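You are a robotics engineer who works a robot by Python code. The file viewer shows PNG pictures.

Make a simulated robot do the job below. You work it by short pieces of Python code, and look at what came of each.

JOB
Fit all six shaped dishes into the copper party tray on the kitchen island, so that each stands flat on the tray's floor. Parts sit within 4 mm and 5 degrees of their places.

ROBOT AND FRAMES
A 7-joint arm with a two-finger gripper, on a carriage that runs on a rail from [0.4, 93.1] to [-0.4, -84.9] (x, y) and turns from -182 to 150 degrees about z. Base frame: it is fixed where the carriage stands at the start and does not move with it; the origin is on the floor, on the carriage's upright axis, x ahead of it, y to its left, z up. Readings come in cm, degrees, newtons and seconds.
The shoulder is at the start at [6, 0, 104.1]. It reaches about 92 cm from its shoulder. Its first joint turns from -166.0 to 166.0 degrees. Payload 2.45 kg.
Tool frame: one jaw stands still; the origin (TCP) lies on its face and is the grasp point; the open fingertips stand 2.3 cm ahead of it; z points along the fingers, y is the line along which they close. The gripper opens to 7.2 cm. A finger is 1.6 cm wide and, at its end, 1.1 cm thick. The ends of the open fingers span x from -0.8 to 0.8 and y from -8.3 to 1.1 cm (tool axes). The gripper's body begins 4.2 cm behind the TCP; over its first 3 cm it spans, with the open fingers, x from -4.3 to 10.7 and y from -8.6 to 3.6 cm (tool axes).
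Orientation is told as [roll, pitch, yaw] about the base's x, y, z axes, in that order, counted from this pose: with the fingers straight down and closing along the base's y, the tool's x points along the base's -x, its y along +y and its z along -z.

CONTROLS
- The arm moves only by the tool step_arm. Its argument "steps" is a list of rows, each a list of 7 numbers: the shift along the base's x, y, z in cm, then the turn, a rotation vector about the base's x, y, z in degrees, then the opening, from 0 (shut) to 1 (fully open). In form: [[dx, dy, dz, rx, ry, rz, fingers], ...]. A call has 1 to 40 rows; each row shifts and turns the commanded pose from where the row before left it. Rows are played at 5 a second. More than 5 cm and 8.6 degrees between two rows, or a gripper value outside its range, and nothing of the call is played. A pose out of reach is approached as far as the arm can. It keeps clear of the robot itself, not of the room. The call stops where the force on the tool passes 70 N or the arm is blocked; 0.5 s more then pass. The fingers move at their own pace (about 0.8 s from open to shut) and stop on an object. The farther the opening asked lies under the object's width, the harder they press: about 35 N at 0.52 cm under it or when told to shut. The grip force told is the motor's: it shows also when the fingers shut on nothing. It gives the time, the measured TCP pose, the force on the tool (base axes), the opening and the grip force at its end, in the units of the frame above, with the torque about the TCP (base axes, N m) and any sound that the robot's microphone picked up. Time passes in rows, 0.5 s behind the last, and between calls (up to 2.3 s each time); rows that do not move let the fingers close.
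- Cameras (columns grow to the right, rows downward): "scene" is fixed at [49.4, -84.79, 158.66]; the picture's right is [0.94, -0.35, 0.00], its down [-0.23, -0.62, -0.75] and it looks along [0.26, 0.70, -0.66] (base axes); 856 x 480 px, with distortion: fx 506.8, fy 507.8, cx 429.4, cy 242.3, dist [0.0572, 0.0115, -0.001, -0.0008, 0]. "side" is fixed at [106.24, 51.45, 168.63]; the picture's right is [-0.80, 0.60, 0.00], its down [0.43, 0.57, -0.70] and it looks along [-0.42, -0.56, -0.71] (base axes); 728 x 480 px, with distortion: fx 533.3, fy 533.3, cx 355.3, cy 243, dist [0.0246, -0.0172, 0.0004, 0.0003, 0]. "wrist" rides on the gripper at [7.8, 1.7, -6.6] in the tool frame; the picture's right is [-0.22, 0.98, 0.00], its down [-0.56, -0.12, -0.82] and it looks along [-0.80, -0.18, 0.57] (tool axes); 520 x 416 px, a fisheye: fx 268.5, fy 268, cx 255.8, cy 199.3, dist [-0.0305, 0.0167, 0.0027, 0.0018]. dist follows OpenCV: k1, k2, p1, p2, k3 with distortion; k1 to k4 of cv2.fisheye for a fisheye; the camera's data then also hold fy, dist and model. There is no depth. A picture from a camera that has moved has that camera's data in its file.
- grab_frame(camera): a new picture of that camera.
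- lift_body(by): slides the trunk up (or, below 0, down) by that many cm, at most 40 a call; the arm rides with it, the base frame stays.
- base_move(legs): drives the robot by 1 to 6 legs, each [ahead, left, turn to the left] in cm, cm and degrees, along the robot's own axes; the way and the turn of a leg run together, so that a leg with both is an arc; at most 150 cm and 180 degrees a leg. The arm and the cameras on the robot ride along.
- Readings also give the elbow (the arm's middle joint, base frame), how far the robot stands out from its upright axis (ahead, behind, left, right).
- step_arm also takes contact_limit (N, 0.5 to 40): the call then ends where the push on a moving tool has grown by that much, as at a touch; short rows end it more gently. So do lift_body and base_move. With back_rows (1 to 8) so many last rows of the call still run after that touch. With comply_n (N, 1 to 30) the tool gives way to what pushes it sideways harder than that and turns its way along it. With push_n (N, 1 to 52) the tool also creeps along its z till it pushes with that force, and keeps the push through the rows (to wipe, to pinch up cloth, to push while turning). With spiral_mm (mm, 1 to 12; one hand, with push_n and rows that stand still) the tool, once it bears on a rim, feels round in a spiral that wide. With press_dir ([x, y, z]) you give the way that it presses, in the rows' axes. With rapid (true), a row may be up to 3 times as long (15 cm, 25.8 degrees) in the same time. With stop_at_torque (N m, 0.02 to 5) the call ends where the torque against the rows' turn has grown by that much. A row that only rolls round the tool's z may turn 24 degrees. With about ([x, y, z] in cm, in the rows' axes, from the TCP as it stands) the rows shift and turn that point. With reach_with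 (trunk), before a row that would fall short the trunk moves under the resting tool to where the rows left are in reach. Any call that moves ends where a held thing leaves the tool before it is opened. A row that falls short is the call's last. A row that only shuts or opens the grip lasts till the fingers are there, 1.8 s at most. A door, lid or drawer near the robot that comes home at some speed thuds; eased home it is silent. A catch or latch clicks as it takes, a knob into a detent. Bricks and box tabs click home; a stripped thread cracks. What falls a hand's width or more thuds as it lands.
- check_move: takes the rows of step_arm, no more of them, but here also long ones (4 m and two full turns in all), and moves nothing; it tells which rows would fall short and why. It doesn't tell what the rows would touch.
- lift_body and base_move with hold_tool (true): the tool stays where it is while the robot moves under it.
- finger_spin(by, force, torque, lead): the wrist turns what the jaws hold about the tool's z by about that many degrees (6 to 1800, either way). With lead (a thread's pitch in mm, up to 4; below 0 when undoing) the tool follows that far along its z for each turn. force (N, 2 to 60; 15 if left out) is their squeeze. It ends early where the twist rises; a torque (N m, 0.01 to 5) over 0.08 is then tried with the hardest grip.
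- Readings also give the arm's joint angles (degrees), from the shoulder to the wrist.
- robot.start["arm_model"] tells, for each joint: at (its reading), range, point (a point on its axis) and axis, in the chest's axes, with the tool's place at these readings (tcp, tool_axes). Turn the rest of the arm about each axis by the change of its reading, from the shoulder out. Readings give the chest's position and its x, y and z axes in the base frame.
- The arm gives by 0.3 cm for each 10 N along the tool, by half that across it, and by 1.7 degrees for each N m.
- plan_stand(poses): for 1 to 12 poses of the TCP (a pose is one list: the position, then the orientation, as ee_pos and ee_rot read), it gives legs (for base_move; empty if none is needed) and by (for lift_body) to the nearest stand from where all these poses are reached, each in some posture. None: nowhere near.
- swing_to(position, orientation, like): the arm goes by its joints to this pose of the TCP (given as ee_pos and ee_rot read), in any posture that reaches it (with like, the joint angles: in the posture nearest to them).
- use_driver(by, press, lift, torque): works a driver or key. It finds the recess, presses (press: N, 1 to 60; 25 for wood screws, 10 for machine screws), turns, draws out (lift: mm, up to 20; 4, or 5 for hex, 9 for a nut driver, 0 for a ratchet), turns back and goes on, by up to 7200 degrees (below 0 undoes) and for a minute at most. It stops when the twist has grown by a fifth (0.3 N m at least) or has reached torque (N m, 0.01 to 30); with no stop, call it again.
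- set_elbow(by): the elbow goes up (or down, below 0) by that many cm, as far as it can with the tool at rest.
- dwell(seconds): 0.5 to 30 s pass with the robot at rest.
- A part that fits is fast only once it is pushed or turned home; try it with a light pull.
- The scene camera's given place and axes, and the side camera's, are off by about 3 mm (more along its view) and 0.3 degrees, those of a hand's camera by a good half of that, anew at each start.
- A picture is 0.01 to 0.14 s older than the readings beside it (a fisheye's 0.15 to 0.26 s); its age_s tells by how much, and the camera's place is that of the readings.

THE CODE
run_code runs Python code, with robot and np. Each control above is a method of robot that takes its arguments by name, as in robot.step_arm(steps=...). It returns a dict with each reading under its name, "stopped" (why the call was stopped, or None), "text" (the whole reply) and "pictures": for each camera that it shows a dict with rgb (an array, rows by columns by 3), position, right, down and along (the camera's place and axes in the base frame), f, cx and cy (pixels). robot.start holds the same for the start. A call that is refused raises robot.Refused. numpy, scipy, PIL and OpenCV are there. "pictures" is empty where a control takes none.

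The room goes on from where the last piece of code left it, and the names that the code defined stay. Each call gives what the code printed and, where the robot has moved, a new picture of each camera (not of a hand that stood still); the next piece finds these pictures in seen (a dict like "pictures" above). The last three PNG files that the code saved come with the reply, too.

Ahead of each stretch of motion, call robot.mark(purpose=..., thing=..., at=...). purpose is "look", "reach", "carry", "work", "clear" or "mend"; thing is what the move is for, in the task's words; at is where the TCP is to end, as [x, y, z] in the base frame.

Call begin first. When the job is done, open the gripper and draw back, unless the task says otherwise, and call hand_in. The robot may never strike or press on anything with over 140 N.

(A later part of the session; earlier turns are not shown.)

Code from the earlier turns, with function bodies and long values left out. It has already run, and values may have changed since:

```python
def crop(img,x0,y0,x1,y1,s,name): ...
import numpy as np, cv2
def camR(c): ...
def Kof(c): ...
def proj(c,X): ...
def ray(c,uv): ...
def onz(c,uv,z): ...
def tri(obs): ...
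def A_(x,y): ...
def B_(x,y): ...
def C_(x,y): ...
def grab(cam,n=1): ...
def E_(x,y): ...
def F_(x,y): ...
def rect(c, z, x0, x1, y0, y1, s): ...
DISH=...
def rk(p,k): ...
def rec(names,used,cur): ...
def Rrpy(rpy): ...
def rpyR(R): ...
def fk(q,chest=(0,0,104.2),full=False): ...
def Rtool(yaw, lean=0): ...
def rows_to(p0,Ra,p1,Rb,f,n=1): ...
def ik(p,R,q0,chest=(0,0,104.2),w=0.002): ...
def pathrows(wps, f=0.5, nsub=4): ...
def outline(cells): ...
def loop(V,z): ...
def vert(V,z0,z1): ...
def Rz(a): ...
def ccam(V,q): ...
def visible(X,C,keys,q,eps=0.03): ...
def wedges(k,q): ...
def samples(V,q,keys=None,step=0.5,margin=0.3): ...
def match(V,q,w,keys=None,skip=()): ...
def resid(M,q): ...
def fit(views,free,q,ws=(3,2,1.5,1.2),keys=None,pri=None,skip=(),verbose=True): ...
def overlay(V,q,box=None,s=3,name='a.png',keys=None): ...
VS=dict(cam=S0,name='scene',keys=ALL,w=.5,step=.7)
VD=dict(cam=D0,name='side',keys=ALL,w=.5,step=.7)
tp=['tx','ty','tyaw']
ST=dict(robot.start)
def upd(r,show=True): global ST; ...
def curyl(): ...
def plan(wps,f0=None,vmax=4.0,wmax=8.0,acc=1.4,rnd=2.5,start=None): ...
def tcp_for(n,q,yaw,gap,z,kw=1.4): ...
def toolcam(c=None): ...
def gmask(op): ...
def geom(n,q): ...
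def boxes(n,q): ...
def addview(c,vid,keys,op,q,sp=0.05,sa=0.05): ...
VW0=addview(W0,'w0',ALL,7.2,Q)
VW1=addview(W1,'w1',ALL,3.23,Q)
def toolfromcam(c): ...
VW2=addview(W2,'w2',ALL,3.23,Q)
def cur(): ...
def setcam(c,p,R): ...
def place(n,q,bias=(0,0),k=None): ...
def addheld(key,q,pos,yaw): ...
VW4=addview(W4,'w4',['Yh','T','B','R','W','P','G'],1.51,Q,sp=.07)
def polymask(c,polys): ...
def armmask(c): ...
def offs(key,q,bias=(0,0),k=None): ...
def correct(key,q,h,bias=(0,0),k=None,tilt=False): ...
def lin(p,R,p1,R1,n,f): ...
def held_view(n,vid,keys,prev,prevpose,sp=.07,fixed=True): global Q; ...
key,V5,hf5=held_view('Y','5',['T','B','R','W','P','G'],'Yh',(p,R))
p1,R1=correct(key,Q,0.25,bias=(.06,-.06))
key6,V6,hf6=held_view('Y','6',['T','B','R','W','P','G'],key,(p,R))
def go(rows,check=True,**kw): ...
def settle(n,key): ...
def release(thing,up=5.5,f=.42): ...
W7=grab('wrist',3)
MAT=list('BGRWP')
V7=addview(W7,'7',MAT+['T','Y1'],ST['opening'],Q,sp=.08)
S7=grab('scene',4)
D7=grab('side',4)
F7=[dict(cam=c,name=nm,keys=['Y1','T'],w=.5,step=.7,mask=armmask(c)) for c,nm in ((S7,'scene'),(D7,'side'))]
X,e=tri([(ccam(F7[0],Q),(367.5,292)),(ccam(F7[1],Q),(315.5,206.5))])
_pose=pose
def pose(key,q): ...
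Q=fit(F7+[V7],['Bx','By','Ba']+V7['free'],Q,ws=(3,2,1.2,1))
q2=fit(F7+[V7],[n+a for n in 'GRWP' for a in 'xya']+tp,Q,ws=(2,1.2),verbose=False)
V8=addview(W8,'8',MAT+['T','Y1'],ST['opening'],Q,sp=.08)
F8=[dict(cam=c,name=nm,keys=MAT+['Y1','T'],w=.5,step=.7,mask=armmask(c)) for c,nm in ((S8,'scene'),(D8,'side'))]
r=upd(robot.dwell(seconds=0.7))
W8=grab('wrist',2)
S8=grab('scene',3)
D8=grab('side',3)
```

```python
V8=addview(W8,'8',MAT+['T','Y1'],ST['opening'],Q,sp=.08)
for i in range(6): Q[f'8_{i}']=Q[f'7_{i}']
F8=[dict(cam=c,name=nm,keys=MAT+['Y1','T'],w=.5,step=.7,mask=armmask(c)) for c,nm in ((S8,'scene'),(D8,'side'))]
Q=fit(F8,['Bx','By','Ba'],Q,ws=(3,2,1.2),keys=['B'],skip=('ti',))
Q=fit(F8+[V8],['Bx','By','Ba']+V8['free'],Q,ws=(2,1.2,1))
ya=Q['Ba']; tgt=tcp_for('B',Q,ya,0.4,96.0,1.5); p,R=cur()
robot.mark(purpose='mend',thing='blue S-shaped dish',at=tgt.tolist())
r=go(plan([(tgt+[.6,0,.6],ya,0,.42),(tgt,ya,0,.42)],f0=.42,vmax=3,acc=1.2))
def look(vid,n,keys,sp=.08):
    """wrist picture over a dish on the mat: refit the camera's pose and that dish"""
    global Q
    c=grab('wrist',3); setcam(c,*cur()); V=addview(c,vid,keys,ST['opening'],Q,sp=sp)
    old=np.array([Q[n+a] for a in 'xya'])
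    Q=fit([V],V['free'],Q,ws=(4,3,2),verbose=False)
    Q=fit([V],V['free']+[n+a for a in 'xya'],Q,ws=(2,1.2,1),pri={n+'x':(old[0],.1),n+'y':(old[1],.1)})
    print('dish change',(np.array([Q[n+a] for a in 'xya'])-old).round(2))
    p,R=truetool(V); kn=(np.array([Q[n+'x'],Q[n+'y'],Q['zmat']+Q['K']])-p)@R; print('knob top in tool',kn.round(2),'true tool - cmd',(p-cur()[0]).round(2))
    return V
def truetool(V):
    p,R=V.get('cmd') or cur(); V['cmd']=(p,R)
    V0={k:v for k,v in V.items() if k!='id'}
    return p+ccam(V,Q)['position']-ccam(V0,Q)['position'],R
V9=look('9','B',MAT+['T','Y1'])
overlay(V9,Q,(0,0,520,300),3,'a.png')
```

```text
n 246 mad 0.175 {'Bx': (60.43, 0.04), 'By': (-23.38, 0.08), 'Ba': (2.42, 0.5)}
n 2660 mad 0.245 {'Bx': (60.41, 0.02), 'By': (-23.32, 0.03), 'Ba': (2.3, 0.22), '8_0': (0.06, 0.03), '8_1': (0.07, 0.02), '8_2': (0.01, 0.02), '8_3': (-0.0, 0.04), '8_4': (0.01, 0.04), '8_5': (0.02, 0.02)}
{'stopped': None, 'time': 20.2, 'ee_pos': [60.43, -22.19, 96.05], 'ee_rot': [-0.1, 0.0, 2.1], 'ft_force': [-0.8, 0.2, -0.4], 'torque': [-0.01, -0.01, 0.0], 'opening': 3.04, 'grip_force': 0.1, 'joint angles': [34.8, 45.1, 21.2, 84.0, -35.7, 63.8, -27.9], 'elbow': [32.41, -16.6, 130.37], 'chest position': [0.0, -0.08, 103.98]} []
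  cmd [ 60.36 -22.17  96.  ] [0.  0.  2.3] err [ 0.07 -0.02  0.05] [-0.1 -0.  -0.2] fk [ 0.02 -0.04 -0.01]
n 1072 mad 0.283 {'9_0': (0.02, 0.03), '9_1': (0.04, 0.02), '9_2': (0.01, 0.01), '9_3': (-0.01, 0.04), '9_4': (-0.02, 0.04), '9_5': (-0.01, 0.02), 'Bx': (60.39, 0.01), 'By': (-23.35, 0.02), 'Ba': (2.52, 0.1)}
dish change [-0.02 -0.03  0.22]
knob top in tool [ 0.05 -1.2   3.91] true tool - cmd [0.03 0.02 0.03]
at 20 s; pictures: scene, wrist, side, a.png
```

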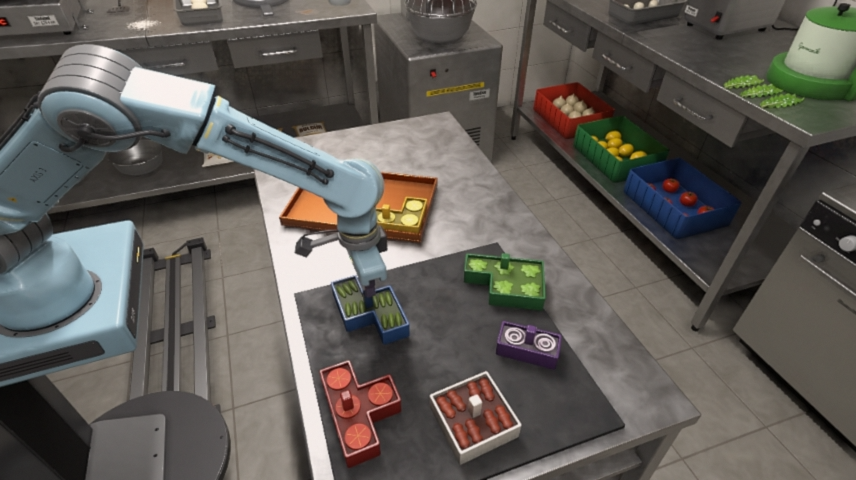

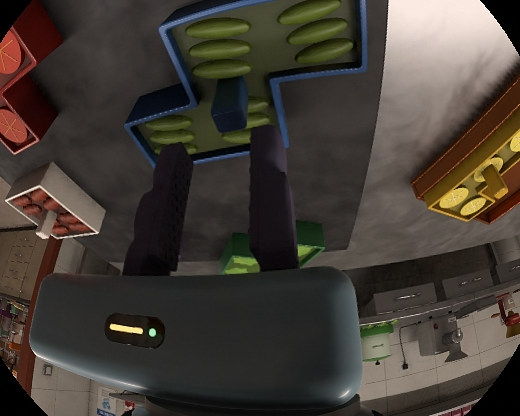

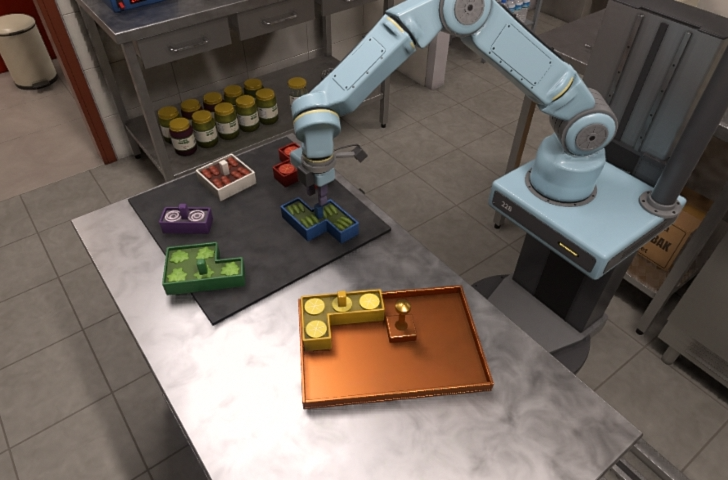

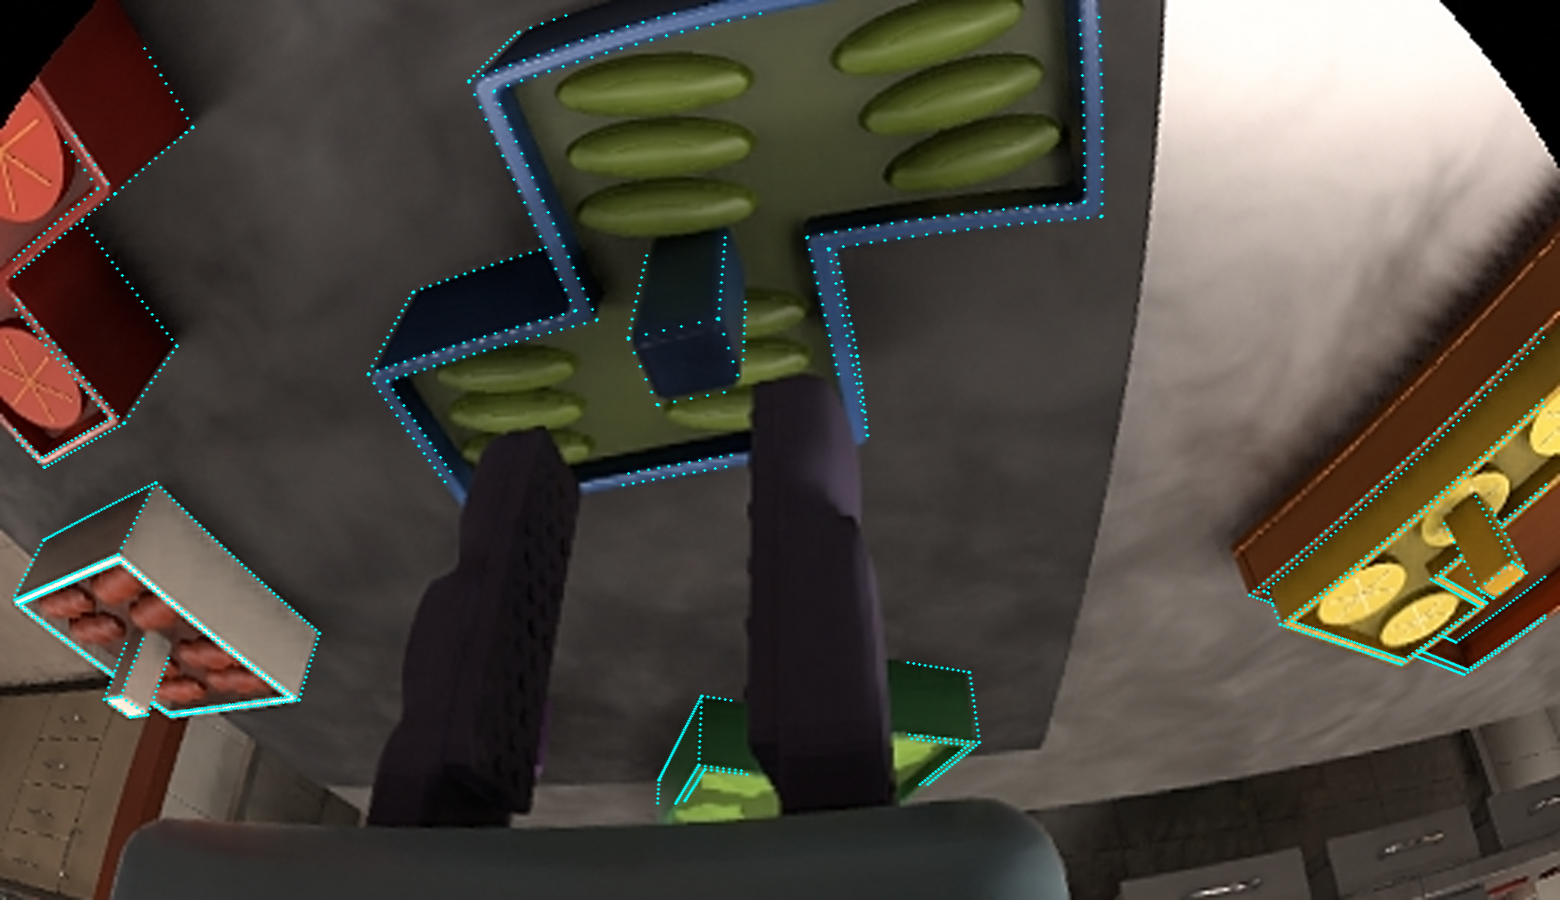

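```python
V6[0]['cmd']=(np.array([p1[0],p1[1],92.55]),R1); pt,Rt=truetool(V6[0]); KY=(np.array([Q[key6+'x'],Q[key6+'y'],Q[key6+'z']+Q['K']])-pt)@Rt; print('held knob in tool',KY.round(2))
def grasp(n,V,yaw,thing,z=92.45):
    e=truetool(V)[0]-cur()[0]; R=Rtool(yaw)
    g=np.array([Q[n+'x'],Q[n+'y'],z])+R[:,1]*.78-[e[0]*.5,e[1]*.5,0]
    robot.mark(purpose='reach',thing=thing,at=g.tolist())
    p0_,R0_=cur(); a=g+R[:,1]*.25; dz=p0_[2]-z
    rows=lin(p0_,R0_,a+[0,0,dz*.8],R,1,.42)+lin(a+[0,0,dz*.8],R,a+[0,0,dz*.15],R,2,.42)+lin(a+[0,0,dz*.15],R,a,R,1,.42)
    rows+=lin(a,R,g,R,1,.32)+[[0,0,0,0,0,0,0.],[0,0,0,0,0,0,0.]]
    return go(rows)
r=grasp('B',V9,Q['Ba'],'blue S-shaped dish')
GP=cur()
c=grab('wrist',3); setcam(c,*cur()); V10=addview(c,'10',MAT+['T','Y1'],ST['opening'],Q,sp=.08)
qq=fit([V10],V10['free']+['Bx','By','Ba'],Q,ws=(3,2,1.2,1)); overlay(V10,qq,(0,0,520,300),3,'a.png')
```

```text
held knob in tool [-0.23 -0.72  0.4 ]
{'stopped': None, 'time': 22.1, 'ee_pos': [60.27, -22.7, 92.58], 'ee_rot': [0.1, 0.1, 2.5], 'ft_force': [0.2, 0.0, -0.3], 'torque': [-0.06, 0.04, 0.04], 'opening': 1.51, 'grip_force': 34.8, 'joint angles': [34.8, 48.0, 20.4, 84.8, -35.4, 59.4, -26.6], 'elbow': [33.24, -17.49, 128.1], 'chest position': [0.01, -0.08, 103.98]} []
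  cmd [ 60.34 -22.58  92.45] [0.   0.   2.52] err [-0.07 -0.12  0.13] [ 0.1   0.1  -0.02] fk [ 0.06 -0.12  0.13]
n 837 mad 0.305 {'10_0': (0.02, 0.03), '10_1': (0.03, 0.02), '10_2': (-0.08, 0.02), '10_3': (-0.03, 0.04), '10_4': (-0.01, 0.04), '10_5': (0.03, 0.02), 'Bx': (60.38, 0.02), 'By': (-23.28, 0.03), 'Ba': (2.59, 0.08)}
at 22 s; pictures: scene, wrist, side, a.png
```

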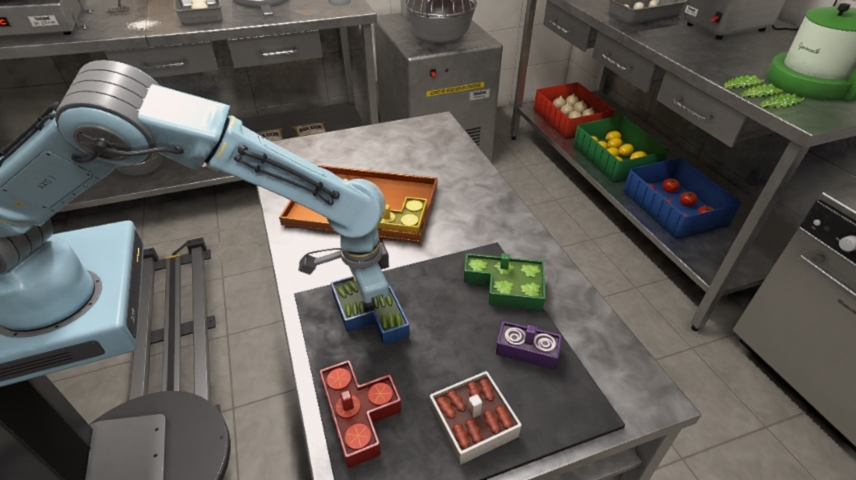

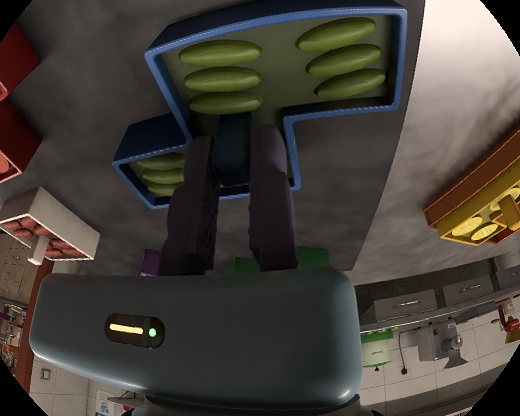

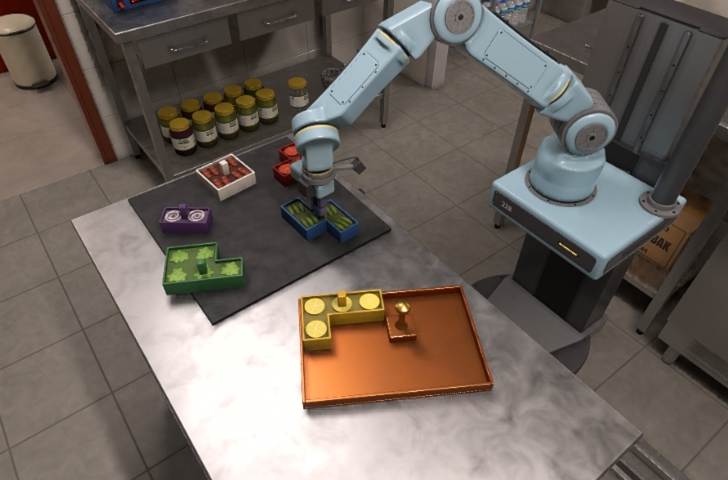

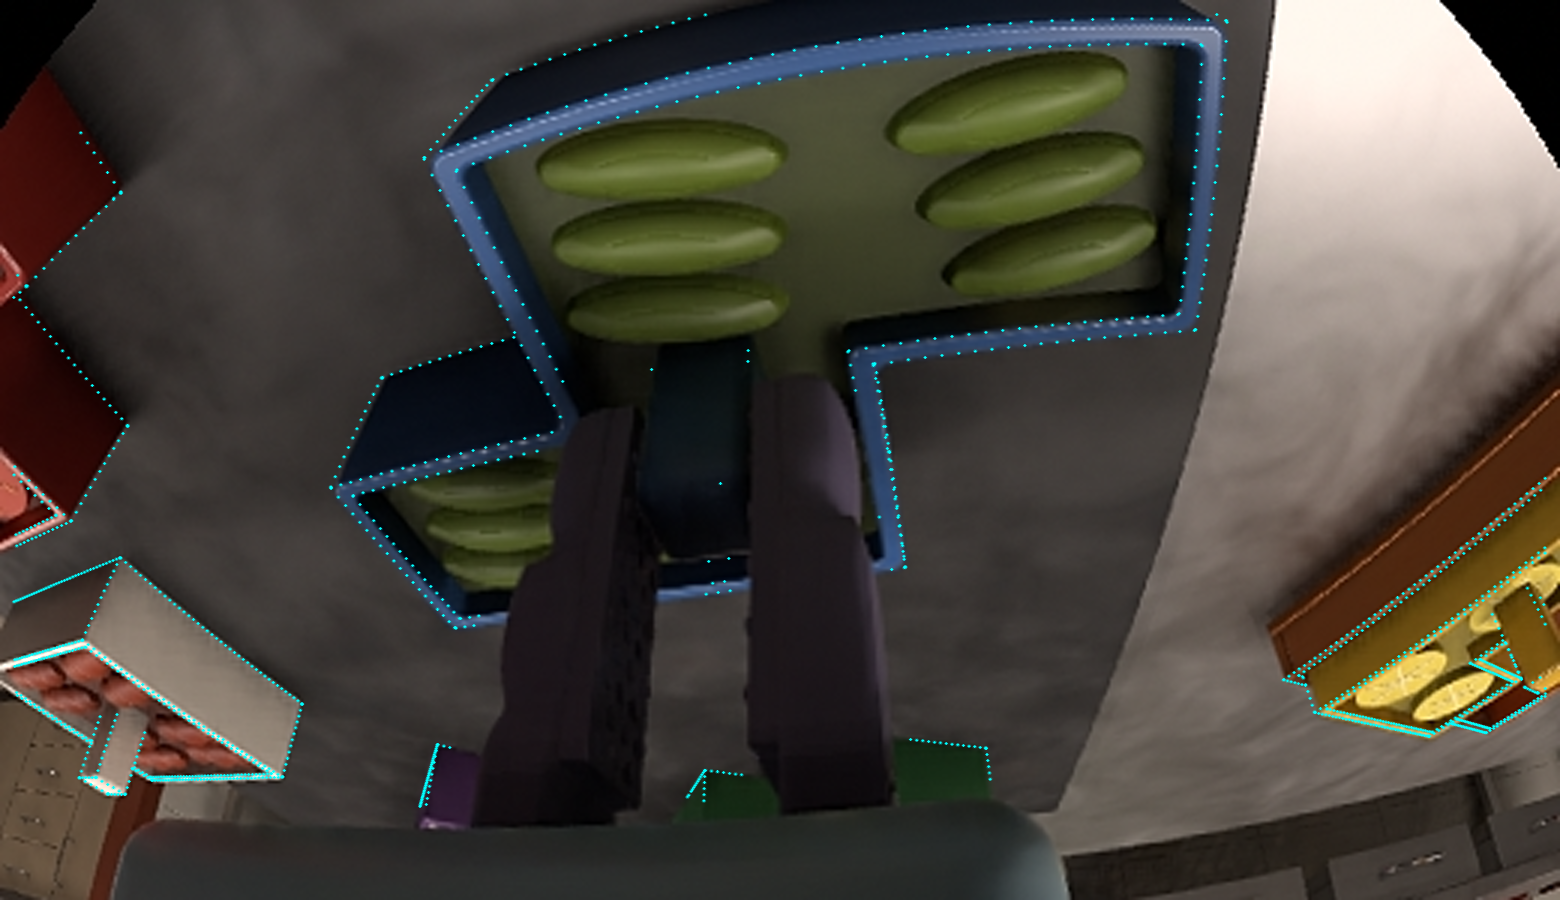

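```python
def hold(n,q,V):
    """pose of the gripped dish in the tool frame"""
    p,R=truetool(V) if q is Q else (cur()[0]+ccam(V,q)['position']-ccam({k:v for k,v in V.items() if k!='id'},q)['position'],cur()[1])
    Rd,td=pose(n,q); return R.T@Rd,(td-p)@R
HB=hold('B',qq,V10); print(HB[1])
def toolfor(H,c,yw):
    R=Rz(yw)@H[0].T; return c-R@H[1],R
def clearance(n,H,keys,B=None,hand=True):
    B=plan.B if B is None else B
    B=np.concatenate([np.linspace(a,b,4,endpoint=False) for a,b in zip(B[:-1],B[1:])]+[B[-1:]])
    pts=[]
    if n:
        E,k=geom(n,Q); E=E[np.isin(k,['bo','to'])]; pts=np.concatenate([np.linspace(e[0],e[1],12) for e in E]); G_=np.array([[(x-DISH[n]['knob'][0])*5.2+a,(y-DISH[n]['knob'][1])*5.2+b,0] for x,y in DISH[n]['cells'] for a in (-1.7,0,1.7) for b in (-1.7,0,1.7)])
        pts=np.r_[pts,G_]@H[0].T+H[1]
    hp=np.array([[x,y,z] for x in np.linspace(-4.3,10.7,8) for y in np.linspace(-8.6,3.6,8) for z in (-4.2,-7.2)]+[[x,y,2.3] for x in (-.8,.8) for y in (1.1,-4.2)])
    out={}
    for nm,P_ in (('dish',pts),('hand',hp)):
        if len(P_)==0: continue
        for k in keys:
            R,t=pose(k,Q); ds=[]
            for b in B:
                X=(P_@Rrpy([b[6],b[4],b[3]]).T+b[:3]-t)@R
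                ds.append(min(np.linalg.norm(np.maximum(np.maximum(np.array(lo)-X,X-np.array(hi)),0),axis=1).min() for lo,hi in boxes(k[0],Q)))
            out[nm+'-'+k]=(round(float(min(ds)),1),round(int(np.argmin(ds))/4,1))
    print('clearance',len(B)//4,'rows',out)
c,yw=place('B',Q,(.05,-.03)); tgt,Rt=toolfor(HB,c+[0,0,4.05],yw); yt=rpyR(Rt)[2]; p,R=cur(); print(tgt,yt)
rows=plan([(p+[1,1,8],plan.yaw,0,0),([tgt[0],tgt[1]-8,102.3],yt-6,0,0),([tgt[0],tgt[1],102.3],yt,0,0),(tgt,yt,0,0)],f0=0,vmax=3.2,acc=1.0,rnd=3)
clearance('B',HB,['T','Y1','R','G','W','P'])
robot.mark(purpose='carry',thing='blue S-shaped dish',at=tgt.tolist())
r=go(rows)
def held_view(n,vid,keys,H,sp=.08,fixed=True,ws=(3,2,1.2,1.0),also=()):
    global Q
    c=grab('wrist',3); setcam(c,*cur()); p,R=cur(); key=n+'h'+vid
    Rh=R@H[0]; hf=addheld(key,Q,p+R@H[1],np.degrees(np.arctan2(Rh[1,0],Rh[0,0])))
    V=addview(c,vid,[key]+keys,ST['opening'],Q,sp=sp); V['cmd']=cur(); Vs=[V]
    if fixed:
        for nm in ('scene','side'):
            c=grab(nm,4); Vs.append(dict(cam=c,name=nm,keys=[key]+[k for k in keys if k=='T' or len(k)>1],w=.5,step=.7,mask=armmask(c)))
    Q=fit(Vs,hf+V['free'],Q,ws=ws)
    if also: Q=fit(Vs,hf+V['free']+list(also),Q,ws=(1.2,1),pri={k:(Q[k],.3 if k[-1] in 'aw' else .05) for k in also})
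    return key,Vs,hf
def show(Vs):
    overlay(Vs[0],Q,(0,0,520,300),3,'a.png'); overlay(Vs[2],Q,(285,265,505,415),6,'b.png'); overlay(Vs[1],Q,(270,150,450,260),7,'c.png')
key,V11,hf11=held_view('B','11',['T','Y1'],HB); offs(key,Q); show(V11)
```

```text
[-0.0569621  -0.72492209  6.33746362]
[74.00821824  6.77028093 96.46269168] 59.33573975281536
clearance 17 rows {'dish-T': (1.4, 15.5), 'dish-Y1': (0.8, 17.0), 'dish-R': (7.4, 0.0), 'dish-G': (8.2, 8.0), 'dish-W': (14.1, 0.0), 'dish-P': (15.3, 2.5), 'hand-T': (7.3, 16.0), 'hand-Y1': (4.8, 17.0), 'hand-R': (7.8, 0.0), 'hand-G': (15.2, 8.8), 'hand-W': (15.7, 0.0), 'hand-P': (17.6, 0.0)}
{'stopped': None, 'time': 26.0, 'ee_pos': [74.08, 6.83, 96.42], 'ee_rot': [-0.2, 0.2, 59.2], 'ft_force': [0.3, 0.2, -1.3], 'torque': [0.0, 0.01, -0.02], 'opening': 1.51, 'grip_force': 35.1, 'joint angles': [5.7, 61.0, 30.1, 51.8, -52.8, 86.7, -65.7], 'elbow': [42.78, -1.75, 120.96], 'chest position': [0.08, 0.0, 104.14]} []
  cmd [74.01  6.77 96.46] [ 0.    0.   59.34] err [ 0.07  0.06 -0.04] [-0.27 -0.07 -0.14] fk [ 0.03 -0.05 -0.01]
n 1500 mad 0.226 {'Bh11x': (74.58, 0.02), 'Bh11y': (6.49, 0.02), 'Bh11z': (90.06, 0.02), 'Bh11a': (59.2, 0.1), 'Bh11rx': (-0.21, 0.21), 'Bh11ry': (-0.09, 0.13), '11_0': (0.13, 0.02), '11_1': (-0.05, 0.02), '11_2': (0.01, 0.02), '11_3': (0.01, 0.05), '11_4': (0.01, 0.04), '11_5': (-0.04, 0.04)}
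Bh11 off u,v,z [-0.045 -0.037  3.98 ] yaw -0.2 tilt -0.21 -0.09
at 26 s; pictures: scene, wrist, side, a.png, b.png, c.png
```

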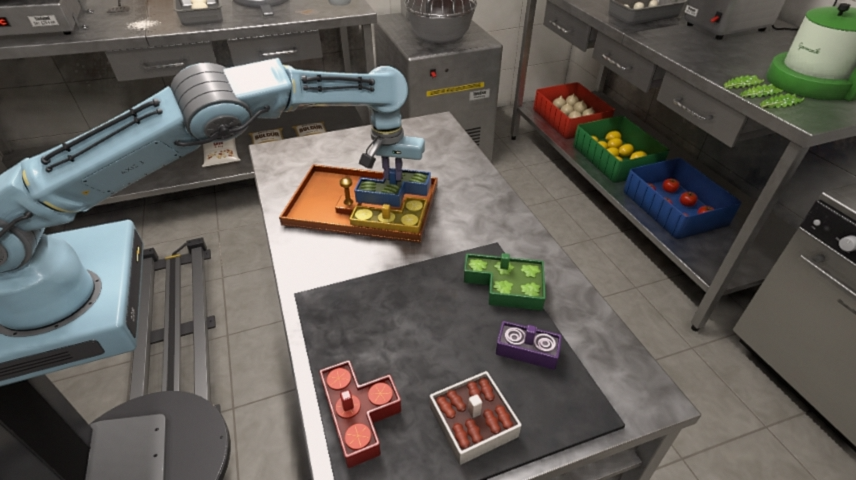

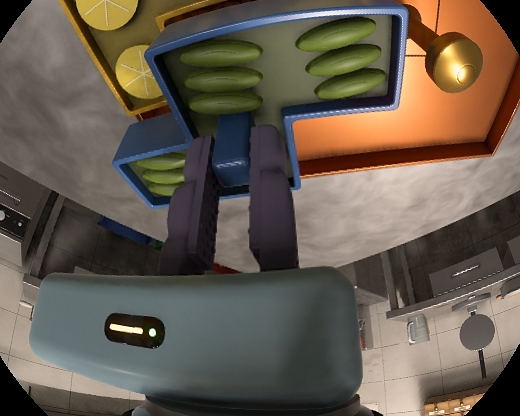

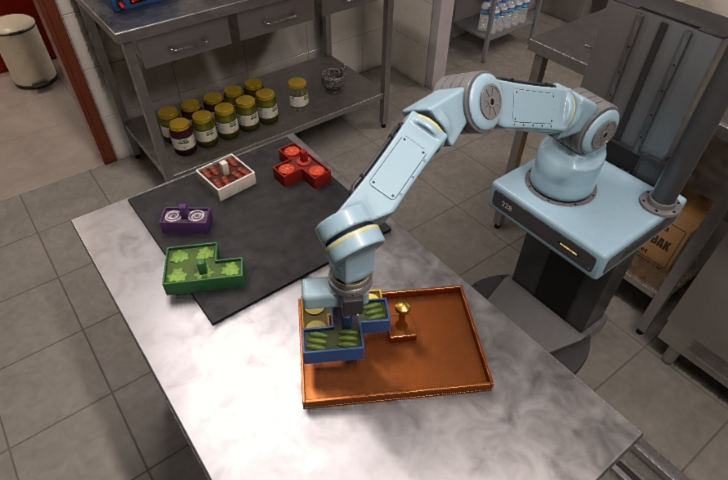

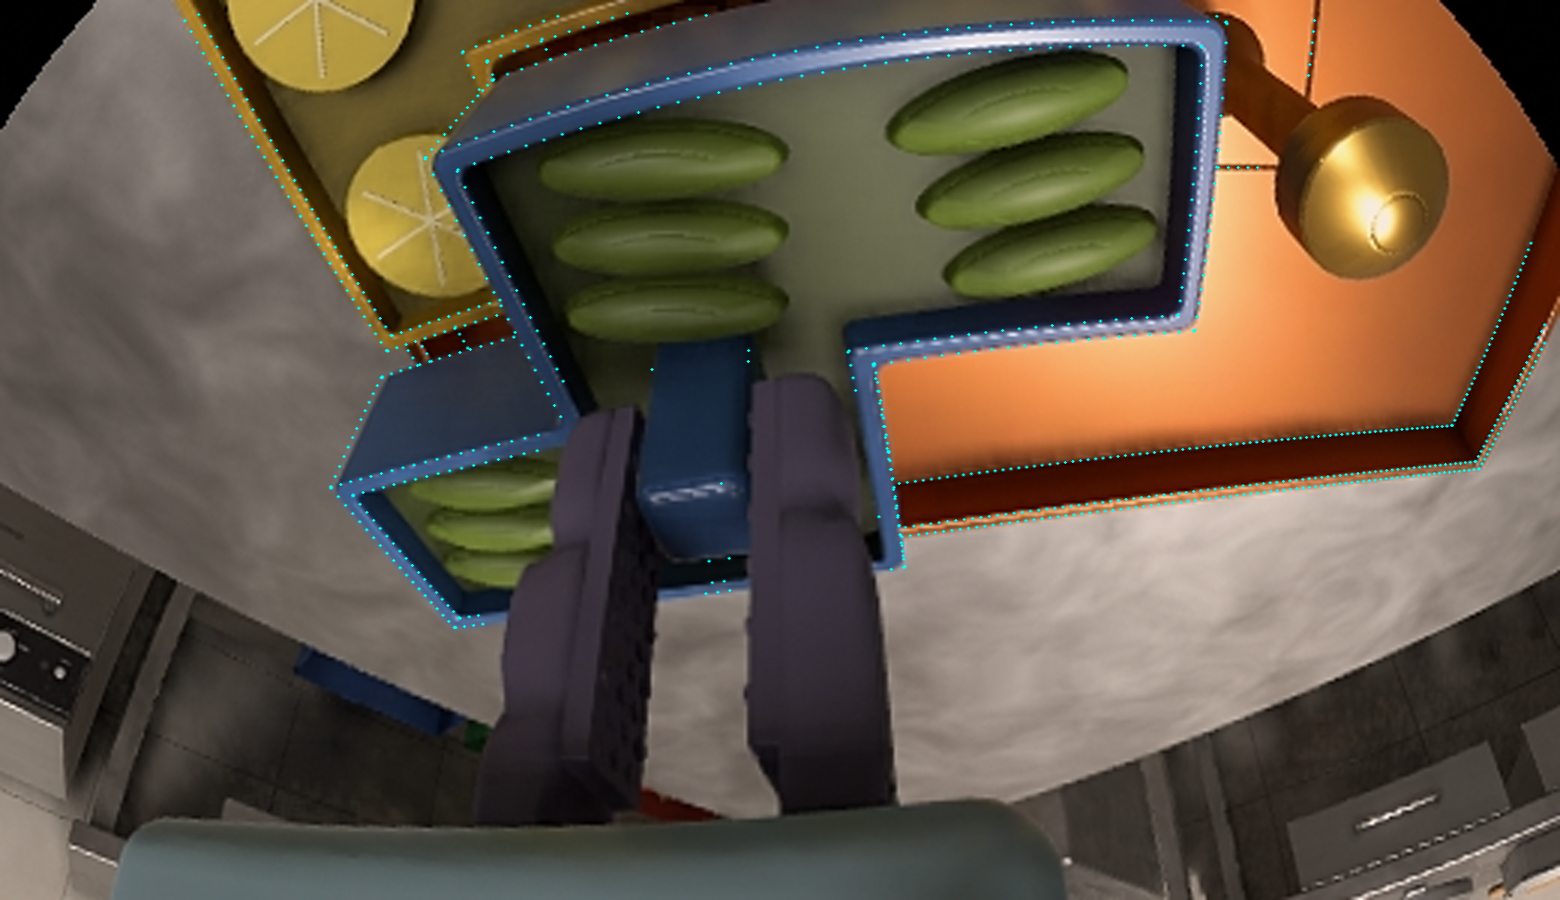

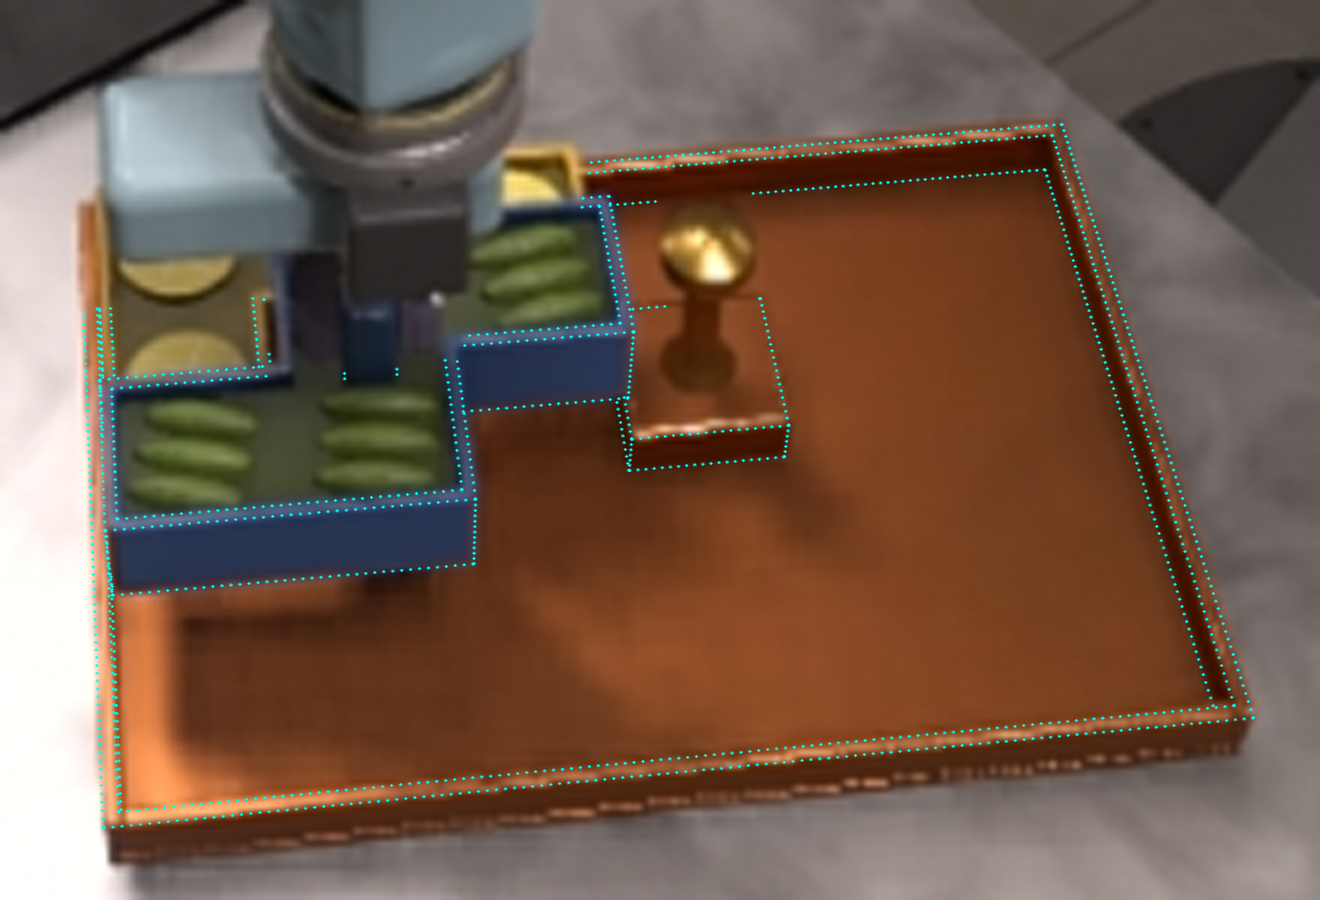

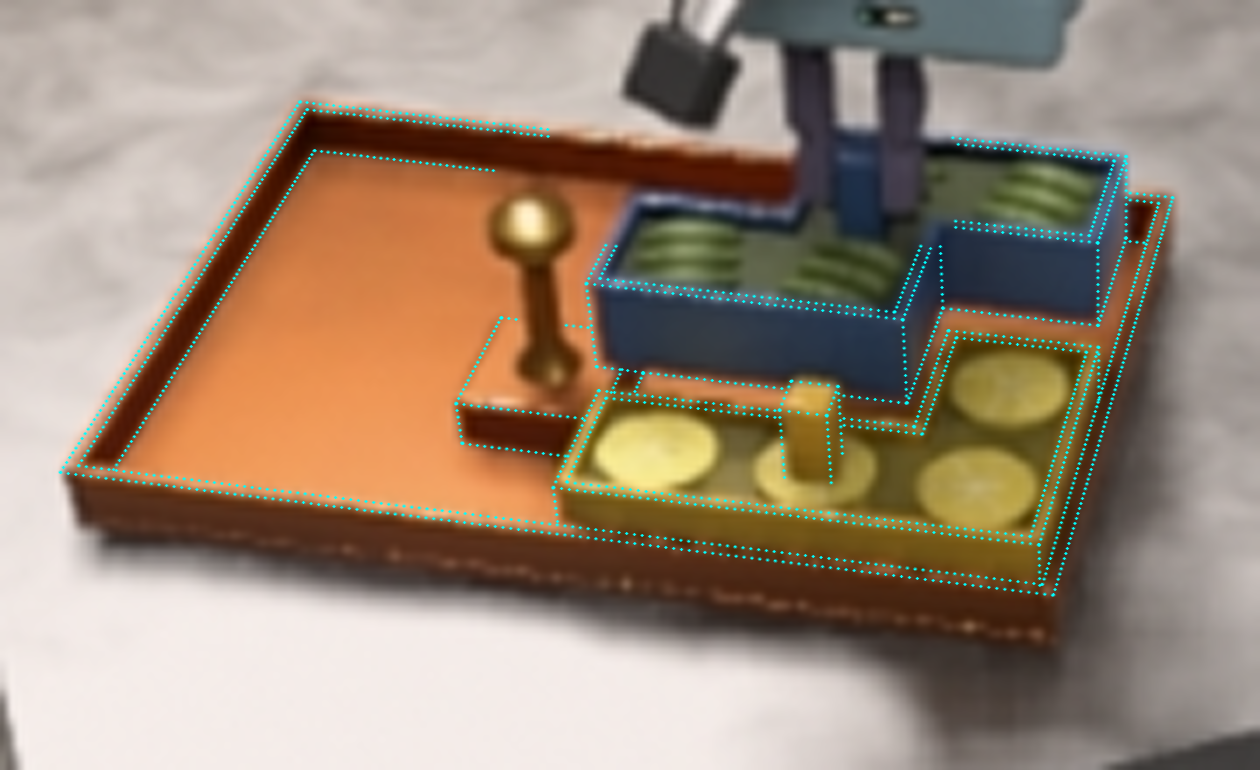

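```python
def setdown(key,thing,bias,k=None,tilt=False,limit=3.5):
    p,R=cur(); h=Q[key+'z']-Q['tz']
    pa,Ra=correct(key,Q,h-.3,bias,k,tilt); pb,_=correct(key,Q,0.35,bias,k,tilt); pc=pb+[0,0,-.8]
    robot.mark(purpose='carry',thing=thing,at=(pb+[0,0,-.35]).tolist())
    n=int(np.ceil((pa[2]-pb[2])/.3))
    r=go(lin(p,R,pa,Ra,2,0)+lin(pa,Ra,pb,Ra,n,0)+lin(pb,Ra,pc,Ra,7,0),contact_limit=limit)
    print('height left by command',round(cur()[0][2]-(pb[2]-.35),2)); return r
r=setdown(key,'blue S-shaped dish',(.03,-.01))
key,V12,hf12=held_view('B','12',['T','Y1'],HB,also=['Y1x','Y1y','Y1a']); offs(key,Q); offs('Y1',Q); show(V12)
```

```text
{'stopped': "stopped in row 11: the force on the tool changed by as much as was asked; the commanded pose now lies on the row's line, as far along as the tool got", 'time': 28.7, 'ee_pos': [74.11, 6.74, 94.16], 'ee_rot': [-0.2, 0.3, 59.2], 'ft_force': [0.2, -0.6, -1.9], 'torque': [-0.01, 0.0, 0.01], 'opening': 1.51, 'grip_force': 34.7, 'joint angles': [5.8, 62.5, 29.9, 52.7, -52.3, 83.8, -64.2], 'elbow': [43.64, -1.97, 120.06], 'chest position': [0.08, 0.0, 104.14]} []
  cmd [74.09  6.75 94.18] [ 0.    0.   59.54] err [ 0.02 -0.01 -0.02] [-0.36 -0.02 -0.33] fk [ 0.08 -0.05  0.02]
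height left by command 1.7
n 1434 mad 0.243 {'Bh12x': (74.67, 0.02), 'Bh12y': (6.43, 0.02), 'Bh12z': (87.84, 0.02), 'Bh12a': (59.26, 0.1), 'Bh12rx': (-0.02, 0.25), 'Bh12ry': (-0.17, 0.13), '12_0': (0.12, 0.02), '12_1': (-0.02, 0.01), '12_2': (-0.07, 0.02), '12_3': (0.02, 0.04), '12_4': (-0.0, 0.05), '12_5': (-0.05, 0.03)}
n 1437 mad 0.232 {'Bh12x': (74.71, 0.03), 'Bh12y': (6.45, 0.03), 'Bh12z': (87.85, 0.02), 'Bh12a': (59.26, 0.1), 'Bh12rx': (-0.06, 0.25), 'Bh12ry': (-0.17, 0.13), '12_0': (0.11, 0.03), '12_1': (0.01, 0.02), '12_2': (-0.03, 0.03), '12_3': (0.0, 0.05), '12_4': (0.0, 0.05), '12_5': (-0.02, 0.04), 'Y1x': (70.71, 0.03), 'Y1y': (-0.3, 0.03), 'Y1a': (-30.41, 0.16)}
Bh12 off u,v,z [ 0.095 -0.002  1.772] yaw -0.14 tilt -0.06 -0.17
Y1 off u,v,z [ 0.08  -0.059  0.   ] yaw 0.19 tilt 0 0
at 29 s; pictures: scene, wrist, side, a.png, b.png, c.png
```

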